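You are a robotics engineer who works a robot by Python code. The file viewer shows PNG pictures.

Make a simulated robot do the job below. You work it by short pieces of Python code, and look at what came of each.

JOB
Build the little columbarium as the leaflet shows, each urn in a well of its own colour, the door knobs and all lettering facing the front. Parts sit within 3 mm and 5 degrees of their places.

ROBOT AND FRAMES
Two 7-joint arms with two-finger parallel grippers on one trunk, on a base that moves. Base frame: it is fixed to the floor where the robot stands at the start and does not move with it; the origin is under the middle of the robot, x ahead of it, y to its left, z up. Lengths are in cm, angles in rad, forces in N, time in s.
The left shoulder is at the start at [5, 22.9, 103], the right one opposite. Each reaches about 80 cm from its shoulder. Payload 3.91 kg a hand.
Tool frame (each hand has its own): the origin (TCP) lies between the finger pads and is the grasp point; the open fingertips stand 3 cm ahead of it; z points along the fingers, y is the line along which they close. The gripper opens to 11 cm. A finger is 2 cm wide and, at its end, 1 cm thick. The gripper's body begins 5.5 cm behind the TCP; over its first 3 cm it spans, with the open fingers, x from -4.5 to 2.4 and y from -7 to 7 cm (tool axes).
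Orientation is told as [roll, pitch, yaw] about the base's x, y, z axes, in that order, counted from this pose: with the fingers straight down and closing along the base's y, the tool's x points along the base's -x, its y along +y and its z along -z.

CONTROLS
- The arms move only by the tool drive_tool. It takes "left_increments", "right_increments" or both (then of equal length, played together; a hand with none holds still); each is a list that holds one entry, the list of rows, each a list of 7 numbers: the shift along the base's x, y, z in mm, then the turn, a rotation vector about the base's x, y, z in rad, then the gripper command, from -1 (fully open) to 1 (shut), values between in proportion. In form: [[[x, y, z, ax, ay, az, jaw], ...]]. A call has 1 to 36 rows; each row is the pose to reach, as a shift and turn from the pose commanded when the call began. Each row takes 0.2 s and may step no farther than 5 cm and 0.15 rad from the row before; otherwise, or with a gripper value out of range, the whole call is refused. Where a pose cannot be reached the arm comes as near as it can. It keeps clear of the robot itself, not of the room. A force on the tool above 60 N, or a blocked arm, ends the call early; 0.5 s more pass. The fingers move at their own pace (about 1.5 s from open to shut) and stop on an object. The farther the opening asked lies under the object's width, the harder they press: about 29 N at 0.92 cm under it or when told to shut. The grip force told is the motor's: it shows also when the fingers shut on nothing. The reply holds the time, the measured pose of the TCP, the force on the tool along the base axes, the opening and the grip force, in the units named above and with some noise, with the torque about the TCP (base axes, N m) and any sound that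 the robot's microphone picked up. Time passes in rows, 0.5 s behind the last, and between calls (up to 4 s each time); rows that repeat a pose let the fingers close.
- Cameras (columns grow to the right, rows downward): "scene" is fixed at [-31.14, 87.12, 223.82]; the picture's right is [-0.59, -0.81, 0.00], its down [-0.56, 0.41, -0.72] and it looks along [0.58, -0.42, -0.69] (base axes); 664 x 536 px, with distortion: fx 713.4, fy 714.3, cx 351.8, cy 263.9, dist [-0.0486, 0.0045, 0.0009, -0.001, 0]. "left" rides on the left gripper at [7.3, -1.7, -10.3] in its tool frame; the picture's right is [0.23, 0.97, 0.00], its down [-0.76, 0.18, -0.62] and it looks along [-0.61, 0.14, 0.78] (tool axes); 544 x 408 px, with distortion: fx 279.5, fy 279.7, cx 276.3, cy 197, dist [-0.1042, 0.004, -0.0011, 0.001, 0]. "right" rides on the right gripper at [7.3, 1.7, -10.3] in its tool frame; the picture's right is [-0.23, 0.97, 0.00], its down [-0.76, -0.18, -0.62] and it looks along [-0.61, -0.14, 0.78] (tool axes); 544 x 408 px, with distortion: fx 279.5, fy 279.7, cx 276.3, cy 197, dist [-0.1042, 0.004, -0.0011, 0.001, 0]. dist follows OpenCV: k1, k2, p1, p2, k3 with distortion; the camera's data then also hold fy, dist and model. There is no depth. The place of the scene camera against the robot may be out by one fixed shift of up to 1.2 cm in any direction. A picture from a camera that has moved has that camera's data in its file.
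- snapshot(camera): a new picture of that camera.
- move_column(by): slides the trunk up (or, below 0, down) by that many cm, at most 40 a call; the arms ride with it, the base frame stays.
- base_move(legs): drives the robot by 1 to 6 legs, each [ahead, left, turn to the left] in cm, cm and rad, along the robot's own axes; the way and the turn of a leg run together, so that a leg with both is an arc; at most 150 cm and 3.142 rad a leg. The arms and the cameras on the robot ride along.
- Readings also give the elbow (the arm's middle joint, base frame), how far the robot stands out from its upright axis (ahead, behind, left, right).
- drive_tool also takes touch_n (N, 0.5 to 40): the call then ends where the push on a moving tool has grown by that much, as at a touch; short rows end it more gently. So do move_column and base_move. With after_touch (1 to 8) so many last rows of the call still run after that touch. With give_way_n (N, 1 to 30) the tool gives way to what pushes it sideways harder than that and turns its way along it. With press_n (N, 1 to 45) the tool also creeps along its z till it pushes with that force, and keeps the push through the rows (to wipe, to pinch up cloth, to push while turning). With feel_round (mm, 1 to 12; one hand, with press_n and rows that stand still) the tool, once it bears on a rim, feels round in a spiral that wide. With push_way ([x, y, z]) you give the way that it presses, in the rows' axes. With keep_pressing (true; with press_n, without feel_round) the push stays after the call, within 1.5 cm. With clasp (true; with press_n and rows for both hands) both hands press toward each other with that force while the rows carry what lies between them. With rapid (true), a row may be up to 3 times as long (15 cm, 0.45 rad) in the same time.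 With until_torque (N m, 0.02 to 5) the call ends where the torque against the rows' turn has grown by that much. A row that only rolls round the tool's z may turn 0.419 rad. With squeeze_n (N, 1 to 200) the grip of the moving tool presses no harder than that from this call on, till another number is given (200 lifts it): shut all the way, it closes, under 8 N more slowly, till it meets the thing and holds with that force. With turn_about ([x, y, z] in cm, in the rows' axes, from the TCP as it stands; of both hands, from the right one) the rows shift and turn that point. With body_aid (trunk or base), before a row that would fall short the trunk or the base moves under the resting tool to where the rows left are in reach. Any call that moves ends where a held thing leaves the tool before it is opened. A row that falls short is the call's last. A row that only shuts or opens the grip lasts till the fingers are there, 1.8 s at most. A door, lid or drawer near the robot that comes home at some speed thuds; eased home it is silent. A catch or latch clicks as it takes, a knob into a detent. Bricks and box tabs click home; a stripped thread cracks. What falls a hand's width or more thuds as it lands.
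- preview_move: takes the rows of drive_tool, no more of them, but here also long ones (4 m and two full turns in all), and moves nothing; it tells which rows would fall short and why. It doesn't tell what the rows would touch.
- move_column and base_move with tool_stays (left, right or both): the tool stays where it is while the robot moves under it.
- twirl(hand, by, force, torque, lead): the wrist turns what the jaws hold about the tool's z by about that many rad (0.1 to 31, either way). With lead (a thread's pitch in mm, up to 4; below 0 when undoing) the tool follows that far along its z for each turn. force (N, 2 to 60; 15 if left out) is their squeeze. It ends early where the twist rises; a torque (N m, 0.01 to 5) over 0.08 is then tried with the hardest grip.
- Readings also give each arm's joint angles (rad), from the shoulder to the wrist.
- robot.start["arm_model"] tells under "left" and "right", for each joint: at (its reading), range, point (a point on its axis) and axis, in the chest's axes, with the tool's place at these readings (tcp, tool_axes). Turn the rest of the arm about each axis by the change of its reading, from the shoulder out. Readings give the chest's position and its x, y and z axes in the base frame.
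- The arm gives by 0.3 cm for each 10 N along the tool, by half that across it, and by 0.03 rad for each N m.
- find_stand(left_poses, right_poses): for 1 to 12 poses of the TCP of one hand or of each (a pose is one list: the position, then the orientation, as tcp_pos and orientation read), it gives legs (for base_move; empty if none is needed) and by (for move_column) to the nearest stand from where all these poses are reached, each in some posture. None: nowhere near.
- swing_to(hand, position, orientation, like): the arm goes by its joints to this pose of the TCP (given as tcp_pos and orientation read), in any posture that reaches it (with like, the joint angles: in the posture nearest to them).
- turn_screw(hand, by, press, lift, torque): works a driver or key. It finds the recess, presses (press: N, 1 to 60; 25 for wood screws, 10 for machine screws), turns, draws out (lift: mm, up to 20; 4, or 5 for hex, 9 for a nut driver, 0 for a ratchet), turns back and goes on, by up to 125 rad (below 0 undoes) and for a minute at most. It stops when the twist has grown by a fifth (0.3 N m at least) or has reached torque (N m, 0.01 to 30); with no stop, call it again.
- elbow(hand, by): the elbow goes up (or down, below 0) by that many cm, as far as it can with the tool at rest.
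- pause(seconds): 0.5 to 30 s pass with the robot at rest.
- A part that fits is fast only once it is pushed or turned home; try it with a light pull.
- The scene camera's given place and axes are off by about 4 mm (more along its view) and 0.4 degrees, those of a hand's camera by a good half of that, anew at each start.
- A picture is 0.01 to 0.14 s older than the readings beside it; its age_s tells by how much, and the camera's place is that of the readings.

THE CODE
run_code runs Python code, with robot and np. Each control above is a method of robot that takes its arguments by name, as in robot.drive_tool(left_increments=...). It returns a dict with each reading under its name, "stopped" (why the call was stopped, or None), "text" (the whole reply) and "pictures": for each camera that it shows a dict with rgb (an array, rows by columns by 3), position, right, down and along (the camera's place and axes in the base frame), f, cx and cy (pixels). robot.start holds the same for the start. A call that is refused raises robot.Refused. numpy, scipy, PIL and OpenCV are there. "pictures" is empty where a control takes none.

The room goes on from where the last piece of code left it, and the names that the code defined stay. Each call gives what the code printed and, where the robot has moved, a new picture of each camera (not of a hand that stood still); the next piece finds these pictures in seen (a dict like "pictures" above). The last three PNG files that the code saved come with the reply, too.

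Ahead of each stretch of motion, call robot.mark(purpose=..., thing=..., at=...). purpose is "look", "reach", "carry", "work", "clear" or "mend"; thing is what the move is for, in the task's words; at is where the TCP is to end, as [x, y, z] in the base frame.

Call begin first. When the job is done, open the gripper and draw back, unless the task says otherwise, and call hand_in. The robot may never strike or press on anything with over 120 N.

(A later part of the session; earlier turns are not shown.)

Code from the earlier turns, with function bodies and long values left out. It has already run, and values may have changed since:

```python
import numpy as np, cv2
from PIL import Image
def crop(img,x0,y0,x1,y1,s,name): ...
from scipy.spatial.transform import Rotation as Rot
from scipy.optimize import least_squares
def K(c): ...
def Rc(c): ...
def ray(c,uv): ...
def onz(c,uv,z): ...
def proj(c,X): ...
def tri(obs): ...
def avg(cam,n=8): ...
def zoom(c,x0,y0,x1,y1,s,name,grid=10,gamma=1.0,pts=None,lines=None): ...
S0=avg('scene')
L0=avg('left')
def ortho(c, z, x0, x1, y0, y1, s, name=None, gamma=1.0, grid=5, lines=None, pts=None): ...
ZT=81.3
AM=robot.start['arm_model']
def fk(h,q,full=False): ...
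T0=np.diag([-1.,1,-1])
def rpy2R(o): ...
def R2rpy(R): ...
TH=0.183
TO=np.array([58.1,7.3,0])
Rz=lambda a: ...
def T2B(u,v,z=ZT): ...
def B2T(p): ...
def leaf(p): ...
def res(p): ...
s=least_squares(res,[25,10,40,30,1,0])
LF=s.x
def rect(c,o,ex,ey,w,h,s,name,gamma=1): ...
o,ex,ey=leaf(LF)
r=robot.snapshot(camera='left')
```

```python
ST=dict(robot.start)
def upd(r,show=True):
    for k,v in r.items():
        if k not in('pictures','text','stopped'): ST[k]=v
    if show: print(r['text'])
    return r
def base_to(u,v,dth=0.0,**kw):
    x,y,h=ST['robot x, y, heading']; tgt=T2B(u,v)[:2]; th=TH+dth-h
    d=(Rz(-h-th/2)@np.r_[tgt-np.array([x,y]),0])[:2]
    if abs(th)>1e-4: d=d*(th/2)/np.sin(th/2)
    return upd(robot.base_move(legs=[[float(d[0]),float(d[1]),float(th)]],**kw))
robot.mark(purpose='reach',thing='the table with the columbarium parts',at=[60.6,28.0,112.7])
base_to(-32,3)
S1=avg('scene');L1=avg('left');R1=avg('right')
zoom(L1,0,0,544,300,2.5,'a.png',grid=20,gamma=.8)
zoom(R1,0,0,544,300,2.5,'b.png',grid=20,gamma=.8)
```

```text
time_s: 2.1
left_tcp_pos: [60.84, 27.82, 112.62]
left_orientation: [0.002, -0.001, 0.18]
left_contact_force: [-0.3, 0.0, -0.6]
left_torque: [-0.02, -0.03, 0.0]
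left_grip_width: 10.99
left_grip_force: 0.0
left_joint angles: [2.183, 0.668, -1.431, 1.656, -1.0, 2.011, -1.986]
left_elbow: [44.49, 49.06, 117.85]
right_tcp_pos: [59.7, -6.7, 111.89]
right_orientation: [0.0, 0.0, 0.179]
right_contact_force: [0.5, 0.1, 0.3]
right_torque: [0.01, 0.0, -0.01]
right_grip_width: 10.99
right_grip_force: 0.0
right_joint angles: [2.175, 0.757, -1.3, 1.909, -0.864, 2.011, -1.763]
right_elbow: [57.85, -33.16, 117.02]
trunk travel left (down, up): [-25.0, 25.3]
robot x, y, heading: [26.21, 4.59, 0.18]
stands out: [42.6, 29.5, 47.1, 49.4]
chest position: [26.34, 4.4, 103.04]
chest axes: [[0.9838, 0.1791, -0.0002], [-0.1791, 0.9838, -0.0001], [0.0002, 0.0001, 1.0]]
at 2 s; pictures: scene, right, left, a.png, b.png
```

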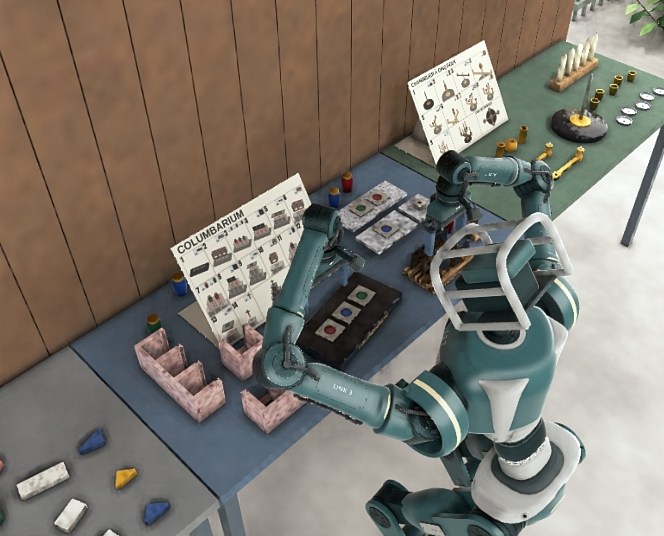

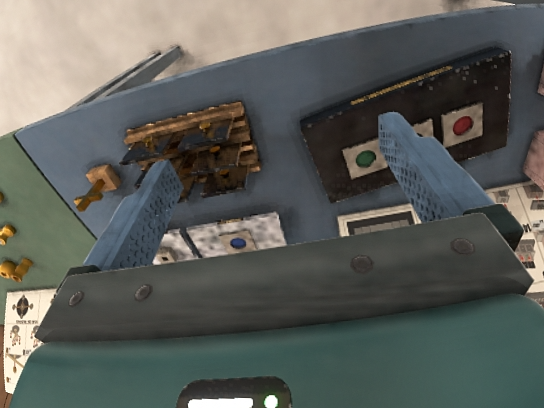

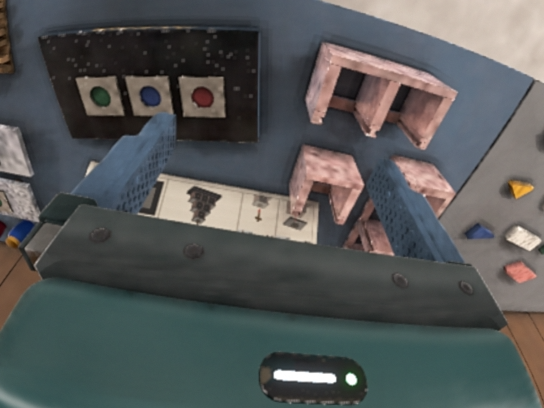

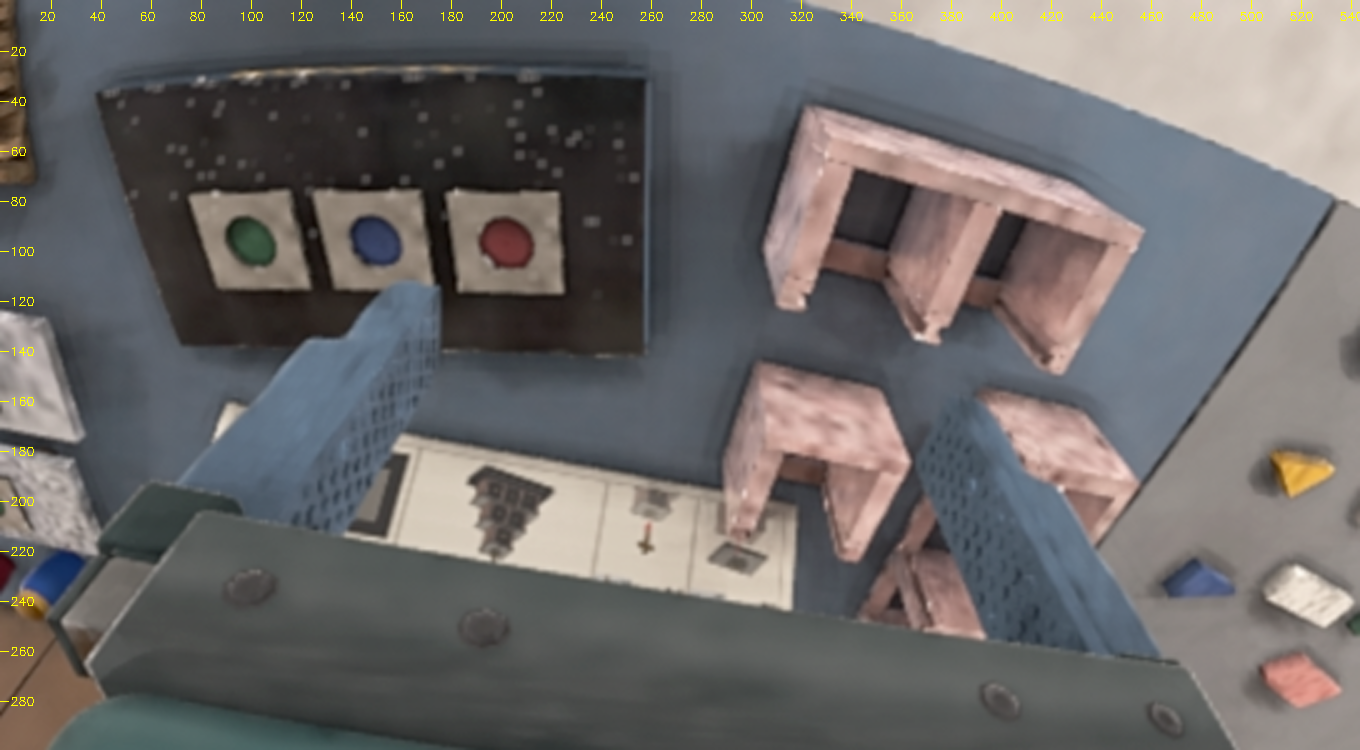

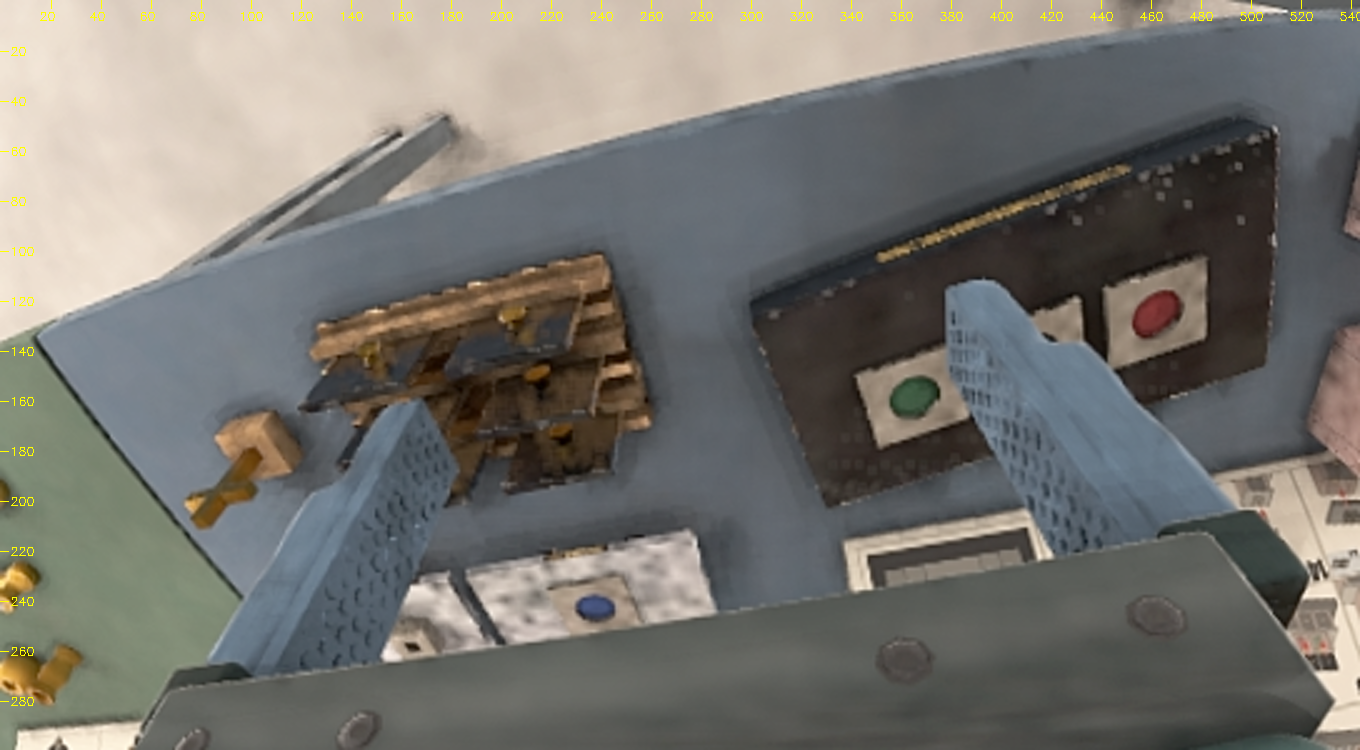

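```python
for i in range(3):
    c=robot.snapshot(camera='left')['pictures']['left']; print(c['position'],c['along'],c['age_s'])
zoom(L1,25,10,275,160,5.5,'a.png',grid=10,gamma=.7)
zoom(R1,290,35,530,215,5.5,'b.png',grid=10,gamma=.7)
zoom(L1,280,30,470,230,6,'c.png',grid=10,gamma=.9)
```

```text
[ 53.77  24.85 123.07] [ 0.573  0.247 -0.781] 0.029
[ 53.77  24.85 123.07] [ 0.573  0.247 -0.781] 0.029
[ 53.77  24.85 123.07] [ 0.573  0.247 -0.781] 0.029
at 2 s; pictures: a.png, b.png, c.png
```

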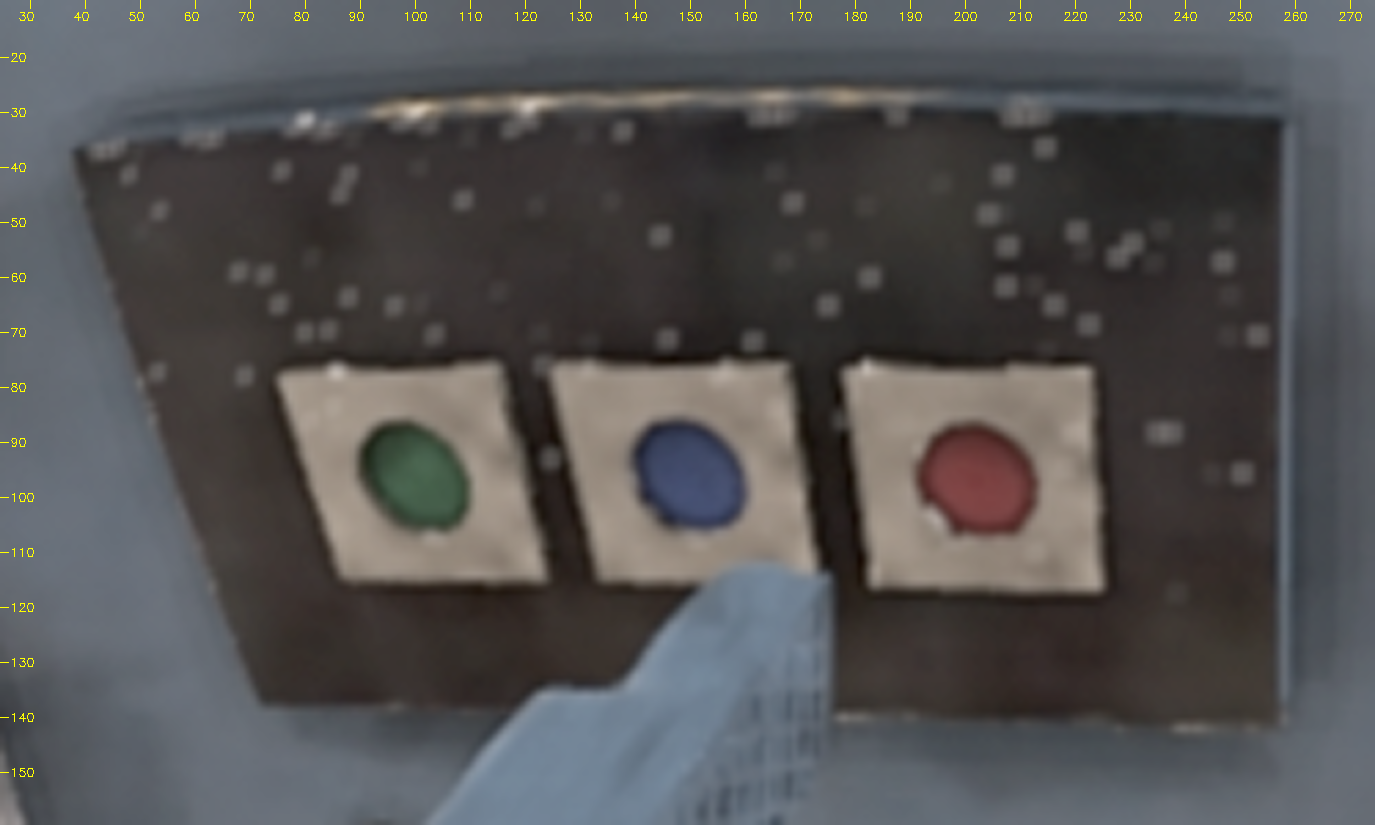

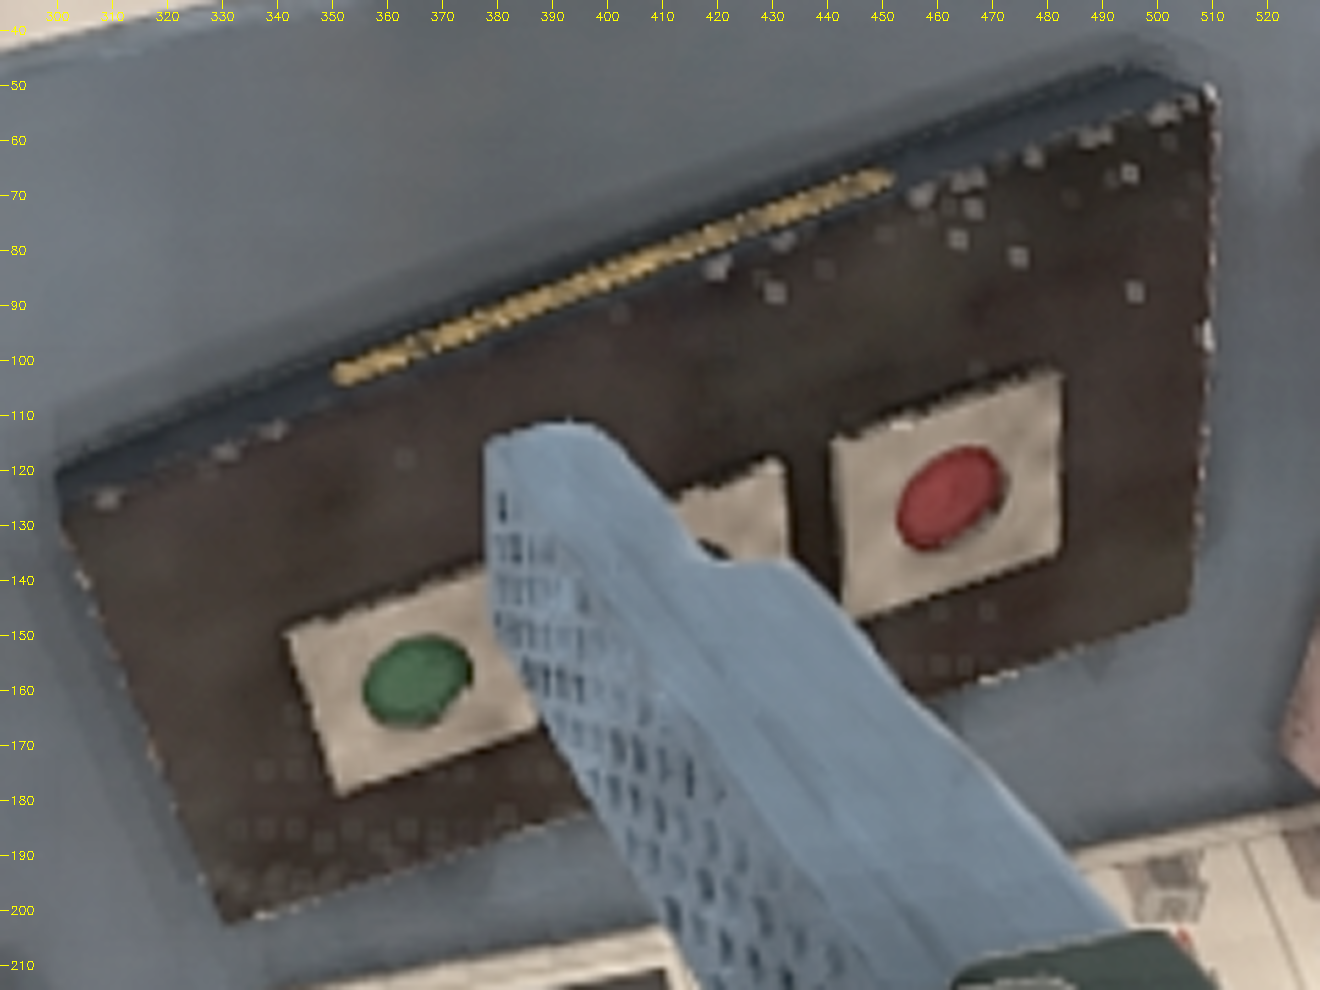

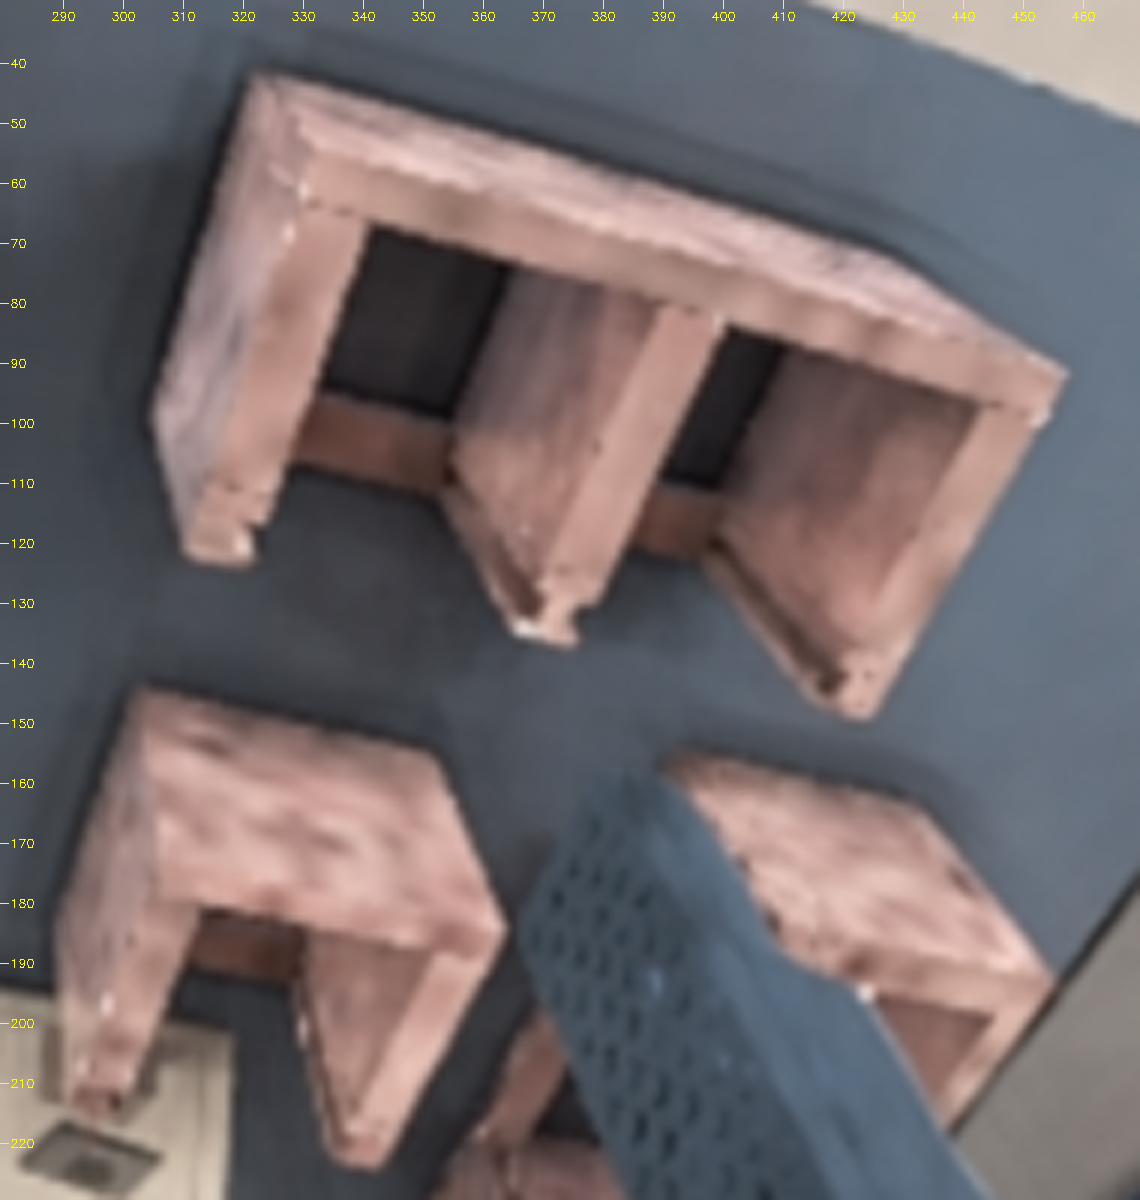

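```python
print(R1['position'],L1['position'])
def pt(n,*o):
    X,e=tri(o); print(n,X,[tuple(x) for x in e]); return X
g=pt('green',(L1,(100,96.2)),(R1,(365.4,158.2)),(S0,(361.5,294.8)))
r_=pt('red',(L1,(202.2,96.8)),(R1,(462.4,125)),(S0,(329.6,329.6)))
a=pt('red pad FL',(L1,(223.3,76.3)),(R1,(482.5,102.2)))
b=pt('red pad BL',(L1,(225.3,117.2)),(R1,(482,135)))
c=pt('red pad FR',(L1,(177.8,76.3)),(R1,(440.7,114.5)))
d=pt('green pad FR',(L1,(75,77)),(R1,(341.5,149.6)))
e=pt('green pad BR',(L1,(86.3,115.3)),(R1,(351,179.3)))
A=pt('plate FL',(L1,(258,31)),(R1,(510.5,51.5)))
B=pt('plate BL',(L1,(257.5,141.5)),(R1,(505.6,145.5)))
C=pt('plate BR',(L1,(71.6,137.8)),(R1,(330.2,202.8)))
D=pt('plate FR',(L1,(37.8,36.6)),(R1,(301,128)))
n=np.linalg.norm
print(n(g-r_)/2,n(a-b),n(a-c),n(d-e),n(a-d),n(A-B),n(B-C),n(C-D),n(D-A),np.arctan2((g-r_)[0],-(g-r_)[1]))
a=pt('w2 top back R',(L1,(330.5,55)),(S0,(316.3,371.5)))
b=pt('w2 top back L',(L1,(457.3,91.5)),(S0,(265.5,407)))
c=pt('w2 top front R',(L1,(310,122)),(S0,(292,352.5)))
d=pt('w2 bot back R',(L1,(321.5,41)),(S0,(316.7,393)))
e=pt('w2 bot back L',(L1,(428,72)),(S0,(267.2,433.4)))
print(n(a-b),n(a-c),n(d-e))
```

```text
[ 52.36  -6.53 122.16] [ 53.77  24.85 123.07]
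green [75.41   6.426 84.295] [(np.float64(1.2), np.float64(1.3)), (np.float64(0.1), np.float64(0.1)), (np.float64(0.9), np.float64(0.0))]
red [70.016 20.6   84.459] [(np.float64(0.7), np.float64(1.9)), (np.float64(0.0), np.float64(0.1)), (np.float64(1.0), np.float64(0.4))]
red pad FL [66.092 22.341 84.755] [(np.float64(-0.6), np.float64(1.5)), (np.float64(0.3), np.float64(-1.5))]
red pad BL [71.48  24.353 84.641] [(np.float64(-0.3), np.float64(0.8)), (np.float64(0.1), np.float64(-0.8))]
red pad FR [68.288 16.585 84.47 ] [(np.float64(-0.0), np.float64(0.1)), (np.float64(0.0), np.float64(-0.1))]
green pad FR [73.631  2.434 84.41 ] [(np.float64(-0.0), np.float64(0.0)), (np.float64(0.0), np.float64(-0.0))]
green pad BR [79.023  4.45  84.657] [(np.float64(-0.2), np.float64(0.4)), (np.float64(0.0), np.float64(-0.4))]
plate FL [59.14  24.589 84.265] [(np.float64(-0.4), np.float64(0.8)), (np.float64(0.2), np.float64(-0.8))]
plate BL [73.779 30.184 83.83 ] [(np.float64(-0.5), np.float64(1.1)), (np.float64(0.2), np.float64(-1.1))]
plate BR [84.679  1.547 83.757] [(np.float64(-0.1), np.float64(0.2)), (np.float64(0.0), np.float64(-0.2))]
plate FR [69.91  -3.754 83.98 ] [(np.float64(-0.2), np.float64(0.6)), (np.float64(0.0), np.float64(-0.6))]
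7.583332622983613 5.752978209696299 6.1670813611405695 5.762456961150703 21.28971306108779 15.677821422925712 30.641596274962623 15.692631108635073 30.322319193649776 0.3636293400162851
w2 top back R [57.476 33.038 89.667] [(np.float64(0.4), np.float64(1.7)), (np.float64(0.7), np.float64(0.2))]
w2 top back L [54.446 48.329 91.421] [(np.float64(0.0), np.float64(3.8)), (np.float64(1.7), np.float64(1.0))]
w2 top front R [65.608 34.623 89.643] [(np.float64(0.1), np.float64(1.7)), (np.float64(0.7), np.float64(0.5))]
w2 bot back R [57.381 33.152 81.346] [(np.float64(0.7), np.float64(2.5)), (np.float64(1.3), np.float64(0.4))]
w2 bot back L [54.275 49.033 81.886] [(np.float64(0.1), np.float64(2.2)), (np.float64(1.2), np.float64(0.6))]
15.687148015443935 8.284909990415764 16.191055392654388
at 2 s; pictures: none, as the robot has not moved
```

```python
src=r'''
from scipy.ndimage import map_coordinates, gaussian_filter
G=globals().get('G',{}); PRI=globals().get('PRI',{}); SH=globals().get('SH',{})
for cn,(st,sr) in dict(left=(.2,.004),right=(.2,.004),scene=(.8,.007)).items():
    for i in range(6):
        G.setdefault(f'{cn}.{i}',0.); PRI.setdefault(f'{cn}.{i}',(0.,st if i<3 else sr))
def setpose(k,x,y,z,yaw,roll=0.,pitch=0.):
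    for n,v in zip('x y z a r p'.split(),(x,y,z,yaw,roll,pitch)): G[k+'.'+n]=float(v)
def getpose(k,g=None):
    g=g or G
    t=np.array([g[k+'.x'],g[k+'.y'],g[k+'.z']])
    if k in ONTOP: t[2]+=ONTOP[k](g)
    return t,Rot.from_euler('xyz',[g[k+'.r'],g[k+'.p'],g[k+'.a']]).as_matrix()
ONTOP=globals().get('ONTOP',{})
def ccam(v,g=None):
    g=g or G; cn=v['cam']; d=np.array([g[f'{cn}.{i}']+g.get(f"{v['id']}.{i}",0.) for i in range(6)])
    R0=v['R0']; R=Rot.from_rotvec(d[3:]).as_matrix()@R0
    c={k:v[k] for k in('rgb','f','fy','cx','cy','dist')}
    c.update(position=v['position']+d[:3]@R0,right=R[0],down=R[1],along=R[2],R=R); return c
def Rc(c):
    if 'R' in c: return c['R']
    u,s,vt=np.linalg.svd(np.array([c['right'],c['down'],c['along']],float)); return u@vt
VIEWS=globals().get('VIEWS',{})
def mkview(id,cam,c=None,st=None):
    c=c or avg(cam,6); st=st or ST
    v=dict(c); v.update(id=id,cam=cam,R0=Rc(c),position=np.array(c['position'],float))
    if cam!='scene':
        v['tcp']=np.array(st[cam+'_tcp_pos']); v['Rt']=rpy2R(st[cam+'_orientation']); v['w']=st[cam+'_grip_width']; v['q']=st[cam+'_joint angles']
        for i in range(6): G[f'{id}.{i}']=0.; PRI[f'{id}.{i}']=(0.,.06 if i<3 else .0012)
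    v['g']=np.stack([gaussian_filter(v['rgb'][...,k].astype(float),.5) for k in range(3)])
    VIEWS[id]=v; return v
def boxedges(lo,hi,which='tvb'):
    x0,y0,z0=lo;x1,y1,z1=hi; c=[(x0,y0),(x1,y0),(x1,y1),(x0,y1)];E=[]
    for i in range(4):
        a,b=c[i],c[(i+1)%4]
        if 't' in which:E.append((a+(z1,),b+(z1,)))
        if 'b' in which:E.append((a+(z0,),b+(z0,)))
        if 'v' in which:E.append((a+(z0,),a+(z1,)))
    return E
def circ(x,y,z,r,n=16):
    a=np.arange(n+1)*2*np.pi/n; r=r*(1+(np.pi/n)**2/3); P=[(x+r*np.cos(t),y+r*np.sin(t),z) for t in a]; return list(zip(P[:-1],P[1:]))
def gripboxes(w):
    B=[((-4.7,-7.3,-14),(2.6,7.3,-5.3))]
    for s in(1,-1):
        for z0,z1,t,hx in((0,3.15,1.5,1.15),(-6,0.8,2.6,1.3),(-6,-4.2,3.5,1.6)):
            y=sorted([s*(w/2-.12),s*(w/2+t)]); B.append(((-hx,y[0],z0),(hx,y[1],z1)))
    return B
def hidden(C,X,t,R,boxes,eps=.06):
    o=(C-t)@R; p=(X-t)@R; d=p-o; L=np.linalg.norm(d,axis=1); d=d/L[:,None]; d[np.abs(d)<1e-9]=1e-9; h=np.zeros(len(X),bool)
    for lo,hi in boxes:
        lo=np.array(lo)+eps*.4;hi=np.array(hi)-eps*.4
        a=(lo-o)/d;b=(hi-o)/d; tn=np.minimum(a,b).max(1); tf=np.maximum(a,b).min(1)
        h|=(tn<tf)&(tf>0)&(tn<L-eps)
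    return h
def wedges(shape,key,g=None):
    g=g or G; t,R=getpose(key,g); E=np.array(SH[shape](g)[0],float); return E@R.T+t
def samples(v,objs,occ=(),step=2.5):
    c=ccam(v);C=c['position'];out=[]
    H,W=c['rgb'].shape[:2]
    for sh,key in objs:
        E=wedges(sh,key); idx=[];ts=[]
        for i,(a,b) in enumerate(E):
            q=(np.array([a,b])-C)@c['R'].T
            if (q[:,2]<2).any() or (np.hypot(q[:,0],q[:,1])>1.8*q[:,2]).any(): continue
            L=np.linalg.norm(np.diff(proj(c,[a,b]),axis=0)); n=max(1,int(min(L,400)/step))
            t=(np.arange(n)+.5)/n
            if n>3: t=t[1:-1]
            idx+=[i]*len(t); ts+=list(t)
        if not idx: continue
        idx=np.array(idx);ts=np.array(ts); X=E[idx,0]+(E[idx,1]-E[idx,0])*ts[:,None]
        ok=np.ones(len(X),bool)
        for sh2,k2 in list(objs)+list(occ):
            ok&=~hidden(C,X,*getpose(k2),SH[sh2](G)[1])
        if v['cam']!='scene': ok&=~hidden(C,X,v['tcp'],v['Rt'],gripboxes(v['w']),0)
        uv=proj(c,X).reshape(-1,2); ok&=(uv[:,0]>4)&(uv[:,0]<W-5)&(uv[:,1]>4)&(uv[:,1]<H-5)
        for poly in v.get('mask',[]):
            ok&=np.array([cv2.pointPolygonTest(np.array(poly,np.float32),(float(p[0]),float(p[1])),False)<0 for p in uv])
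        if not ok.any(): continue
        idx,ts,X,uv=idx[ok],ts[ok],X[ok],uv[ok]
        T=proj(c,X+(E[idx,1]-E[idx,0])*1e-3).reshape(-1,2)-uv; T/=np.linalg.norm(T,axis=1)[:,None]+1e-12
        out.append(dict(v=v,sh=sh,key=key,idx=idx,ts=ts,uv=uv,T=T,N=np.c_[-T[:,1],T[:,0]]))
    return out
def match(s,w,thr=3.):
    o=np.arange(-w-1,w+1.01,.25); P=0
    for tt in(-1.5,0,1.5):
        q=s['uv'][:,None]+s['N'][:,None]*o[None,:,None]+s['T'][:,None]*tt
        P=P+np.stack([map_coordinates(s['v']['g'][k],[q[...,1],q[...,0]],order=1,mode='nearest') for k in range(3)],-1)/3
    D=np.linalg.norm(P[:,4:]-P[:,:-4],axis=-1)/1.732; oo=o[2:-2]
    pk=np.zeros_like(D,bool); pk[:,1:-1]=(D[:,1:-1]>=D[:,2:])&(D[:,1:-1]>D[:,:-2])
    sc=np.where(pk,np.minimum(D,60)*np.exp(-.5*(oo/(w*.7))**2),0); j=np.clip(sc.argmax(1),1,len(oo)-2); i=np.arange(len(j))
    a,b,c=D[i,j-1],D[i,j],D[i,j+1]; off=oo[j]+.25*np.clip(.5*(a-c)/(a-2*b+c-1e-9),-1,1)
    s['m']=s['uv']+s['N']*off[:,None]; s['wt']=np.where((sc.max(1)>0)&(b>thr),np.sqrt(np.minimum(b,20)/20),0); s['off']=off
def fit(items,free,ws=(4,2.5,1.5,1.2),sig=.6,verbose=True,extra=None):
    # items: (view,objs,occ)
    for w in ws:
        SS=[]
        for it in items:
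            for s in samples(*it): match(s,w); SS.append(s)
        def res(x):
            g=dict(G); g.update(zip(free,x)); out=[];cc={};ee={}
            for s in SS:
                i=s['v']['id']; k=(s['sh'],s['key'])
                if i not in cc: cc[i]=ccam(s['v'],g)
                if k not in ee: ee[k]=wedges(*k,g)
                E=ee[k]; X=E[s['idx'],0]+(E[s['idx'],1]-E[s['idx'],0])*s['ts'][:,None]
                r=((proj(cc[i],X).reshape(-1,2)-s['m'])*s['N']).sum(1); cs=max(.5,w/3)
                out.append(np.sign(r)*cs*np.sqrt(np.log1p((r/cs)**2))*s['wt']/sig*.5)
            out.append(np.array([(g[k]-PRI[k][0])/PRI[k][1] for k in free if k in PRI]))
            out.append((np.array(x)-x0)*.3)
            if extra: out.append(extra(g))
            return np.concatenate(out)
        x0=np.array([G[k] for k in free]); so=least_squares(res,x0,x_scale='jac',max_nfev=12); G.update(zip(free,map(float,so.x)))
    if verbose:
        sd=np.sqrt(np.diag(np.linalg.pinv(so.jac.T@so.jac)))
        print(' '.join(f'{k}={G[k]:.3f}({e:.3f})' for k,e in zip(free,sd) if k.split('.')[0] not in VIEWS))
        print(' | '.join(f"{s['v']['id']}/{s['key']} n={int((s['wt']>0).sum())} med={np.median(np.abs(s['off'][s['wt']>0])) if (s['wt']>0).any() else -1:.2f}" for s in SS))
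    return SS
def show(v,objs,occ=(),name='a.png',box=None,s=None,gamma=.8,pad=15):
    SS=samples(v,objs,occ,step=1.5); uv=np.concatenate([x['uv'] for x in SS]) if SS else np.array([[0,0],[543,407]]); H,W=v['rgb'].shape[:2]
    if box is None: box=(max(0,int(uv[:,0].min())-pad),max(0,int(uv[:,1].min())-pad),min(W,int(uv[:,0].max())+pad),min(H,int(uv[:,1].max())+pad))
    x0,y0,x1,y1=box; s=s or min(1200/(x1-x0),900/(y1-y0),10)
    zoom(v,x0,y0,x1,y1,s,name,grid=10 if s>3.5 else 20,gamma=gamma)
    im=np.array(Image.open(name))
    for p in uv: cv2.circle(im,(int(((p[0]-x0+.5)*s-.5)*16),int(((p[1]-y0+.5)*s-.5)*16)),18,(0,255,0),-1,cv2.LINE_AA,4)
    Image.fromarray(im).save(name)
def pk(k,n='xya'): return [k+'.'+c for c in n]
def ck(k,n=range(6)): return [f'{k}.{i}' for i in n]
'''
exec(src)
G.update(zt=81.3,pitch=7.56,padx=5.8,pady=6.15,padh=.5,wellr=1.45,wellx=0.,bh=2.5,bf=9.9,bb=5.8,bw=15.2,wh=8.2,wt=1.2,wback=4.2,wfront=4.2,wtb=1.2,ww=1.2,sill=.6,gro0=3.3,gro1=3.8,grod=.3)
def sh_base(g):
    lo,hi=(-g['bf'],-g['bw'],0),(g['bb'],g['bw'],g['bh']); E=boxedges(lo,hi);B=[(lo,hi)]
    for i in(-1,0,1):
        y=i*g['pitch']; lo,hi=(-g['padx']/2,y-g['pady']/2,g['bh']),(g['padx']/2,y+g['pady']/2,g['bh']+g['padh'])
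        E+=boxedges(lo,hi,'t')+circ(g['wellx'],y,hi[2],g['wellr']);B.append((lo,hi))
    return E,B
def sh_wall(n):
    def f(g):
        W=n*g['pitch']/2+g['wt']/2; xb=g['wback'];xi=xb-g['wtb'];xf=-g['wfront'];h=g['wh'];t=g['wt']/2
        E=boxedges((xf,-W,0),(xb,W,h),'v')
        for z in(0,h): E+=[((xb,-W,z),(xb,W,z)),((xb,W,z),(xf,W,z)),((xb,-W,z),(xf,-W,z))]
        E+=[((xf,-W,0),(xf,W,0))]
        B=[((xi,-W,0),(xb,W,h)),((xf,-W,0),(-3,W,g['sill']))]
        for i in range(n+1):
            y=(i-n/2)*g['pitch']; B.append(((xf,y-t,0),(xb,y+t,h))); E.append(((xf,y-t,h),(xf,y+t,h)))
            if i<n:
                y2=y+g['pitch']; E+=[((xi,y+t,h),(xi,y2-t,h)),((xi,y+t,h),(-3.1,y+t,h)),((xi,y2-t,h),(-3.1,y2-t,h))]
                E+=[((xf,y+t,g['sill']),(xf,y+t,h)),((xf,y2-t,g['sill']),(xf,y2-t,h))]
        return E,B
    return f
SH.update(base=sh_base,w1=sh_wall(1),w2=sh_wall(2),w3=sh_wall(3))
vS0=mkview('S0','scene',S0);vS1=mkview('S1','scene',S1);vL1=mkview('L1','left',L1);vR1=mkview('R1','right',R1);vL0=mkview('L0','left',L0,robot.start)
for k in('B','W1','W2','W3'): ONTOP[k]=lambda g:g['zt']
setpose('B',72.7,13.5,0,.364)
setpose('W2',59.9,41.9,0,np.pi+.19); setpose('W1',76.5,42.5,0,np.pi+.19); setpose('W3',79.3,58.8,0,np.pi/2+.19)
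O=[('base','B'),('w1','W1'),('w2','W2'),('w3','W3')]
show(vS0,O,name='a.png');show(vL1,O,name='b.png')
```

```text
at 2 s; pictures: a.png, b.png
```

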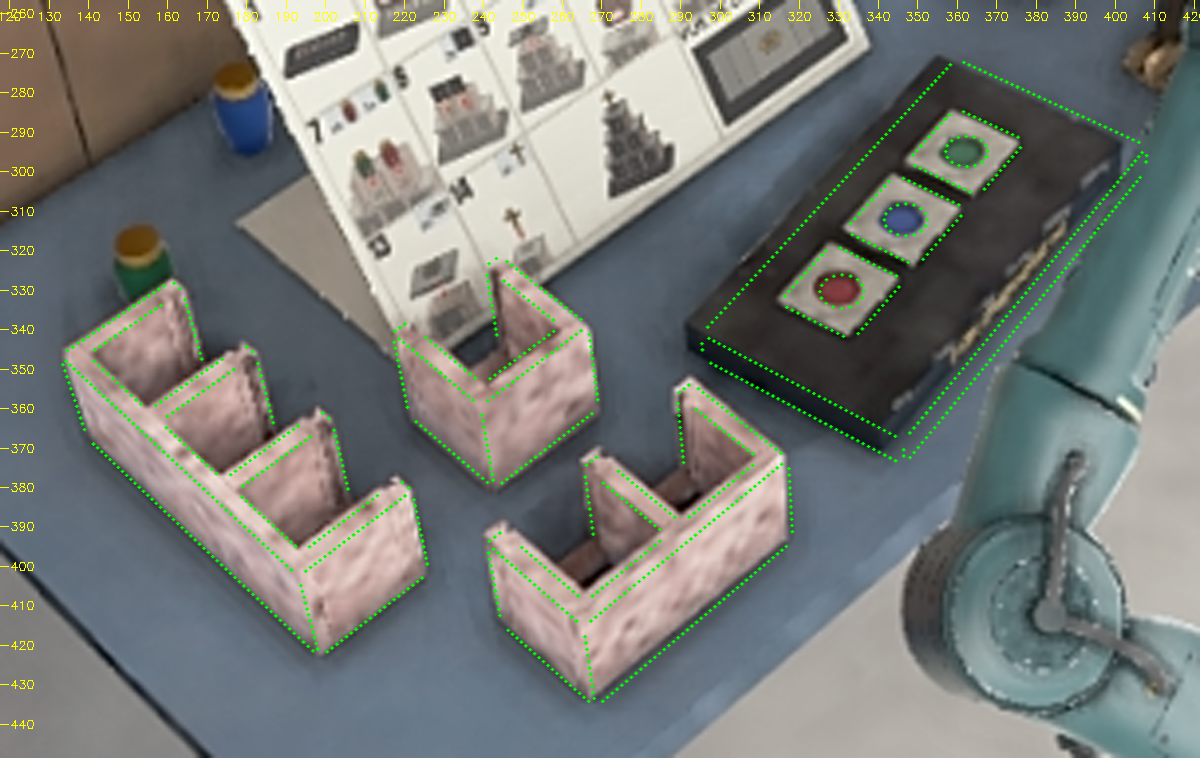

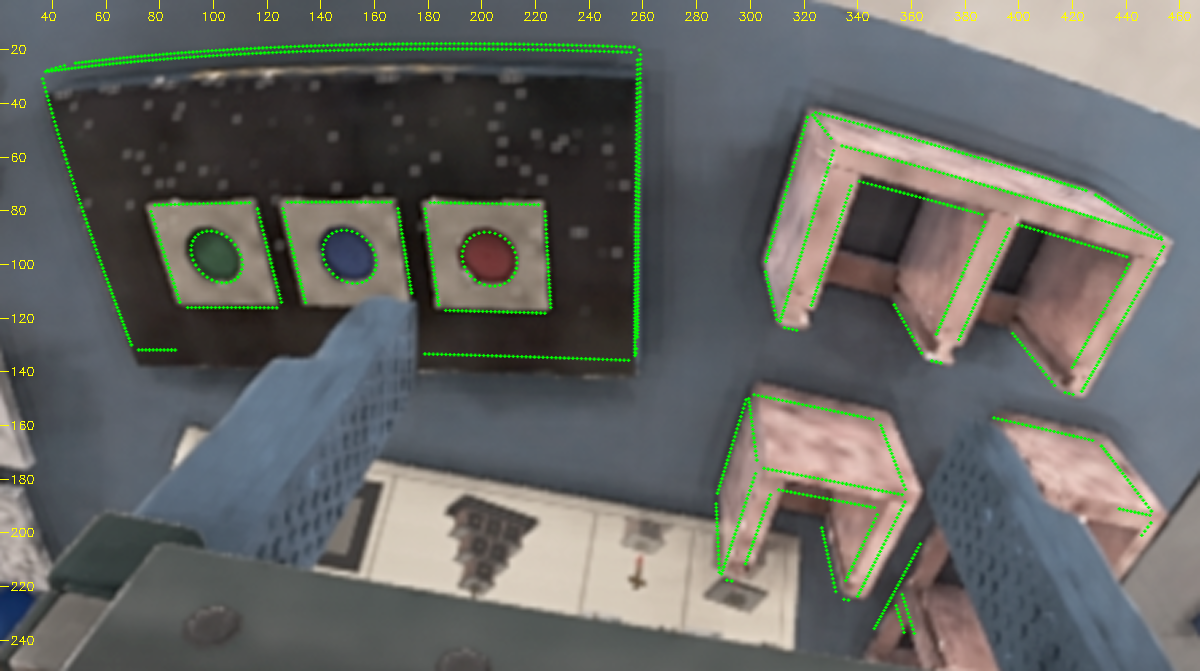

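```python
G.update(bf=8.8,bb=6.9,wtb=1.0)
vS0['mask']=[[(402,296),(375,350),(360,390),(430,390),(430,270)]]
vS1['mask']=[[(300,200),(352,205),(372,280),(322,290),(305,355),(400,385),(400,440),(250,385),(262,330)]]
IT=[(vS0,O),(vL1,O),(vR1,[('base','B')])]
fr=pk('B')+pk('W1')+pk('W2')+pk('W3')
fit(IT,fr+['bf','bb'],ws=(4,3),verbose=False)
DIM='zt pitch padx pady padh wellr wellx bh bf bb bw wh wt wback wtb'.split()
fit(IT,fr+DIM+ck('scene')+ck('left')+ck('right')+ck('L1')+ck('R1'),ws=(3,2,1.5,1.2))
show(vS0,O,name='a.png');show(vL1,O,name='b.png');show(vR1,O[:1],name='c.png')
```

```text
B.x=72.380(0.209) B.y=13.374(0.170) B.a=0.359(0.003) W1.x=75.448(0.238) W1.y=42.222(0.221) W1.a=3.302(0.008) W2.x=59.731(0.195) W2.y=41.506(0.210) W2.a=3.319(0.004) W3.x=78.650(0.251) W3.y=58.495(0.262) W3.a=1.754(0.005) zt=82.080(0.280) pitch=7.449(0.038) padx=5.664(0.052) pady=6.042(0.052) padh=0.692(0.059) wellr=1.544(0.026) wellx=0.001(0.042) bh=2.218(0.099) bf=8.585(0.056) bb=6.962(0.070) bw=15.059(0.079) wh=8.358(0.077) wt=1.406(0.026) wback=4.021(0.054) wtb=0.985(0.027) scene.0=0.094(0.478) scene.1=-0.373(0.513) scene.2=-0.453(0.705) scene.3=0.000(0.003) scene.4=-0.002(0.003) scene.5=0.002(0.003) left.0=-0.139(0.164) left.1=0.009(0.164) left.2=-0.043(0.158) left.3=0.002(0.002) left.4=0.001(0.002) left.5=-0.004(0.003) right.0=0.136(0.173) right.1=-0.076(0.165) right.2=0.037(0.159) right.3=0.001(0.003) right.4=-0.002(0.003) right.5=0.004(0.003)
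S0/B n=277 med=0.32 | S0/W1 n=95 med=0.16 | S0/W2 n=154 med=0.14 | S0/W3 n=198 med=0.14 | L1/B n=522 med=0.24 | L1/W1 n=154 med=0.16 | L1/W2 n=312 med=0.14 | L1/W3 n=58 med=0.22 | R1/B n=304 med=0.28
at 2 s; pictures: a.png, b.png, c.png
```

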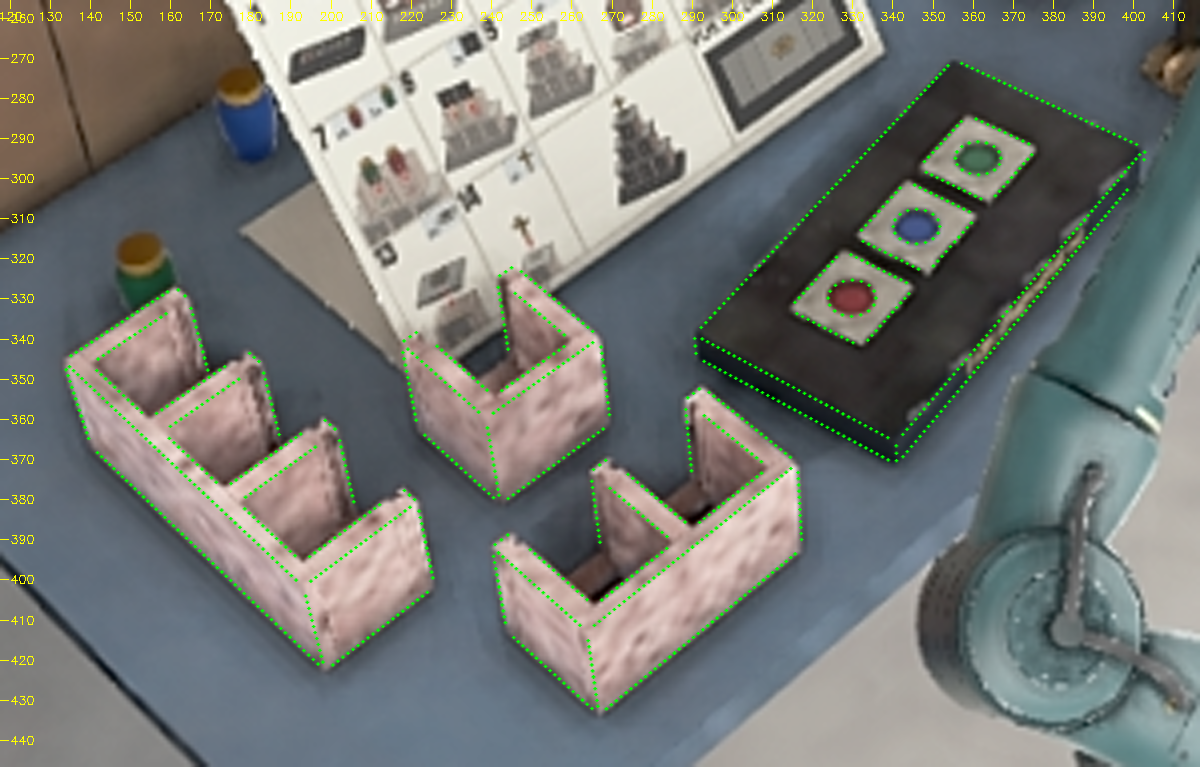

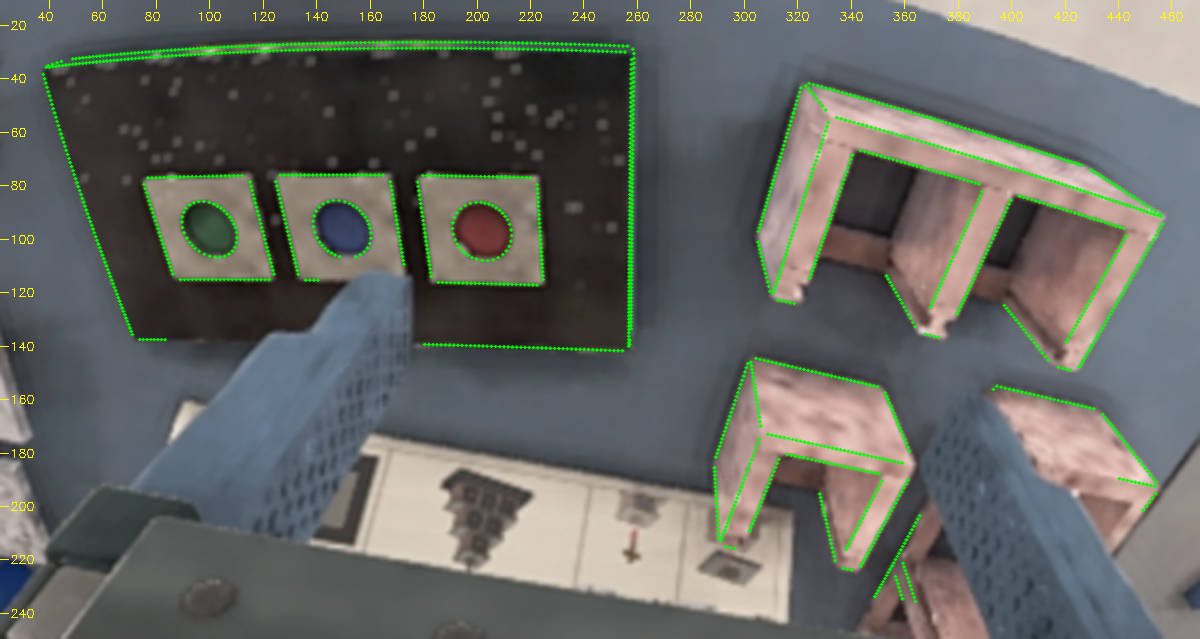

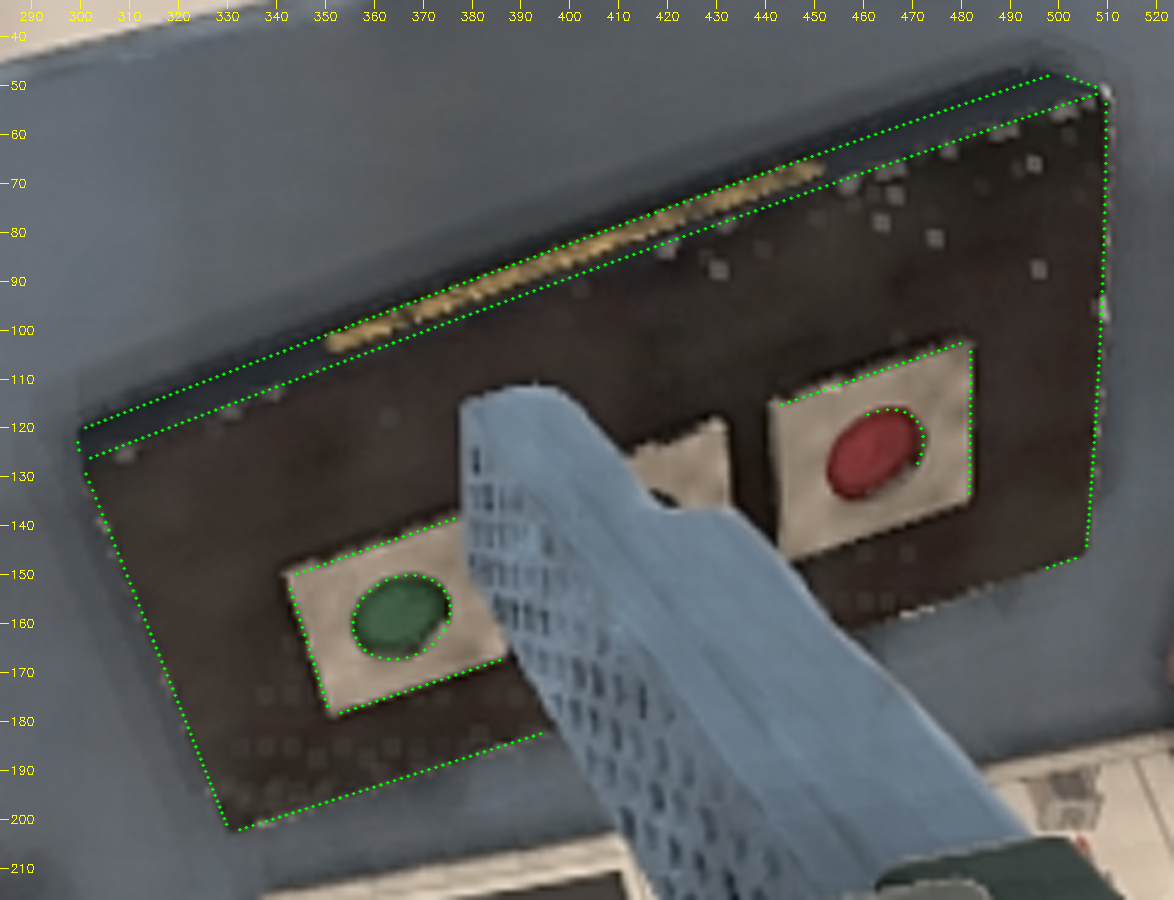

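```python
def toolcam(v):
    c=ccam(v); Rt=v['Rt']; o=dict(c); R=c['R']@Rt
    o.update(position=(c['position']-v['tcp'])@Rt,R=R,right=R[0],down=R[1],along=R[2]); return o
for v in (vL0,vL1,vR1): t=toolcam(v); print(t['position'],t['along'])
def nomcam(h):
    s=-1 if h=='left' else 1
    t=toolcam(vL1 if h=='left' else vR1); t=dict(t); return t
for h,v,nm in(('left',vL1,'a.png'),('right',vR1,'b.png')):
    t=toolcam(v)
    im=rect(t,np.array([1.,-9,-6]),np.array([0,1.,0]),np.array([0,0,1.]),18,10,70,None,gamma=.8)
    for y in range(-8,9): cv2.line(im,((y+9)*70,0),((y+9)*70,699),(255,255,0),1); cv2.putText(im,str(y),((y+9)*70+3,15),0,.5,(255,0,0),1)
    for z in range(-5,4): cv2.line(im,(0,(4-z)*70),(1259,(4-z)*70),(255,255,0),1); cv2.putText(im,str(z),(3,(4-z)*70-3),0,.5,(255,0,0),1)
    Image.fromarray(im).save(nm)
zoom(vS0,320,165,365,215,16,'c.png',gamma=.8,grid=5)
```

```text
[  7.539  -2.002 -10.317] [-0.608  0.141  0.781]
[  7.464  -1.788 -10.504] [-0.609  0.138  0.781]
[  7.198   1.627 -10.187] [-0.608 -0.139  0.782]
at 2 s; pictures: a.png, b.png, c.png
```

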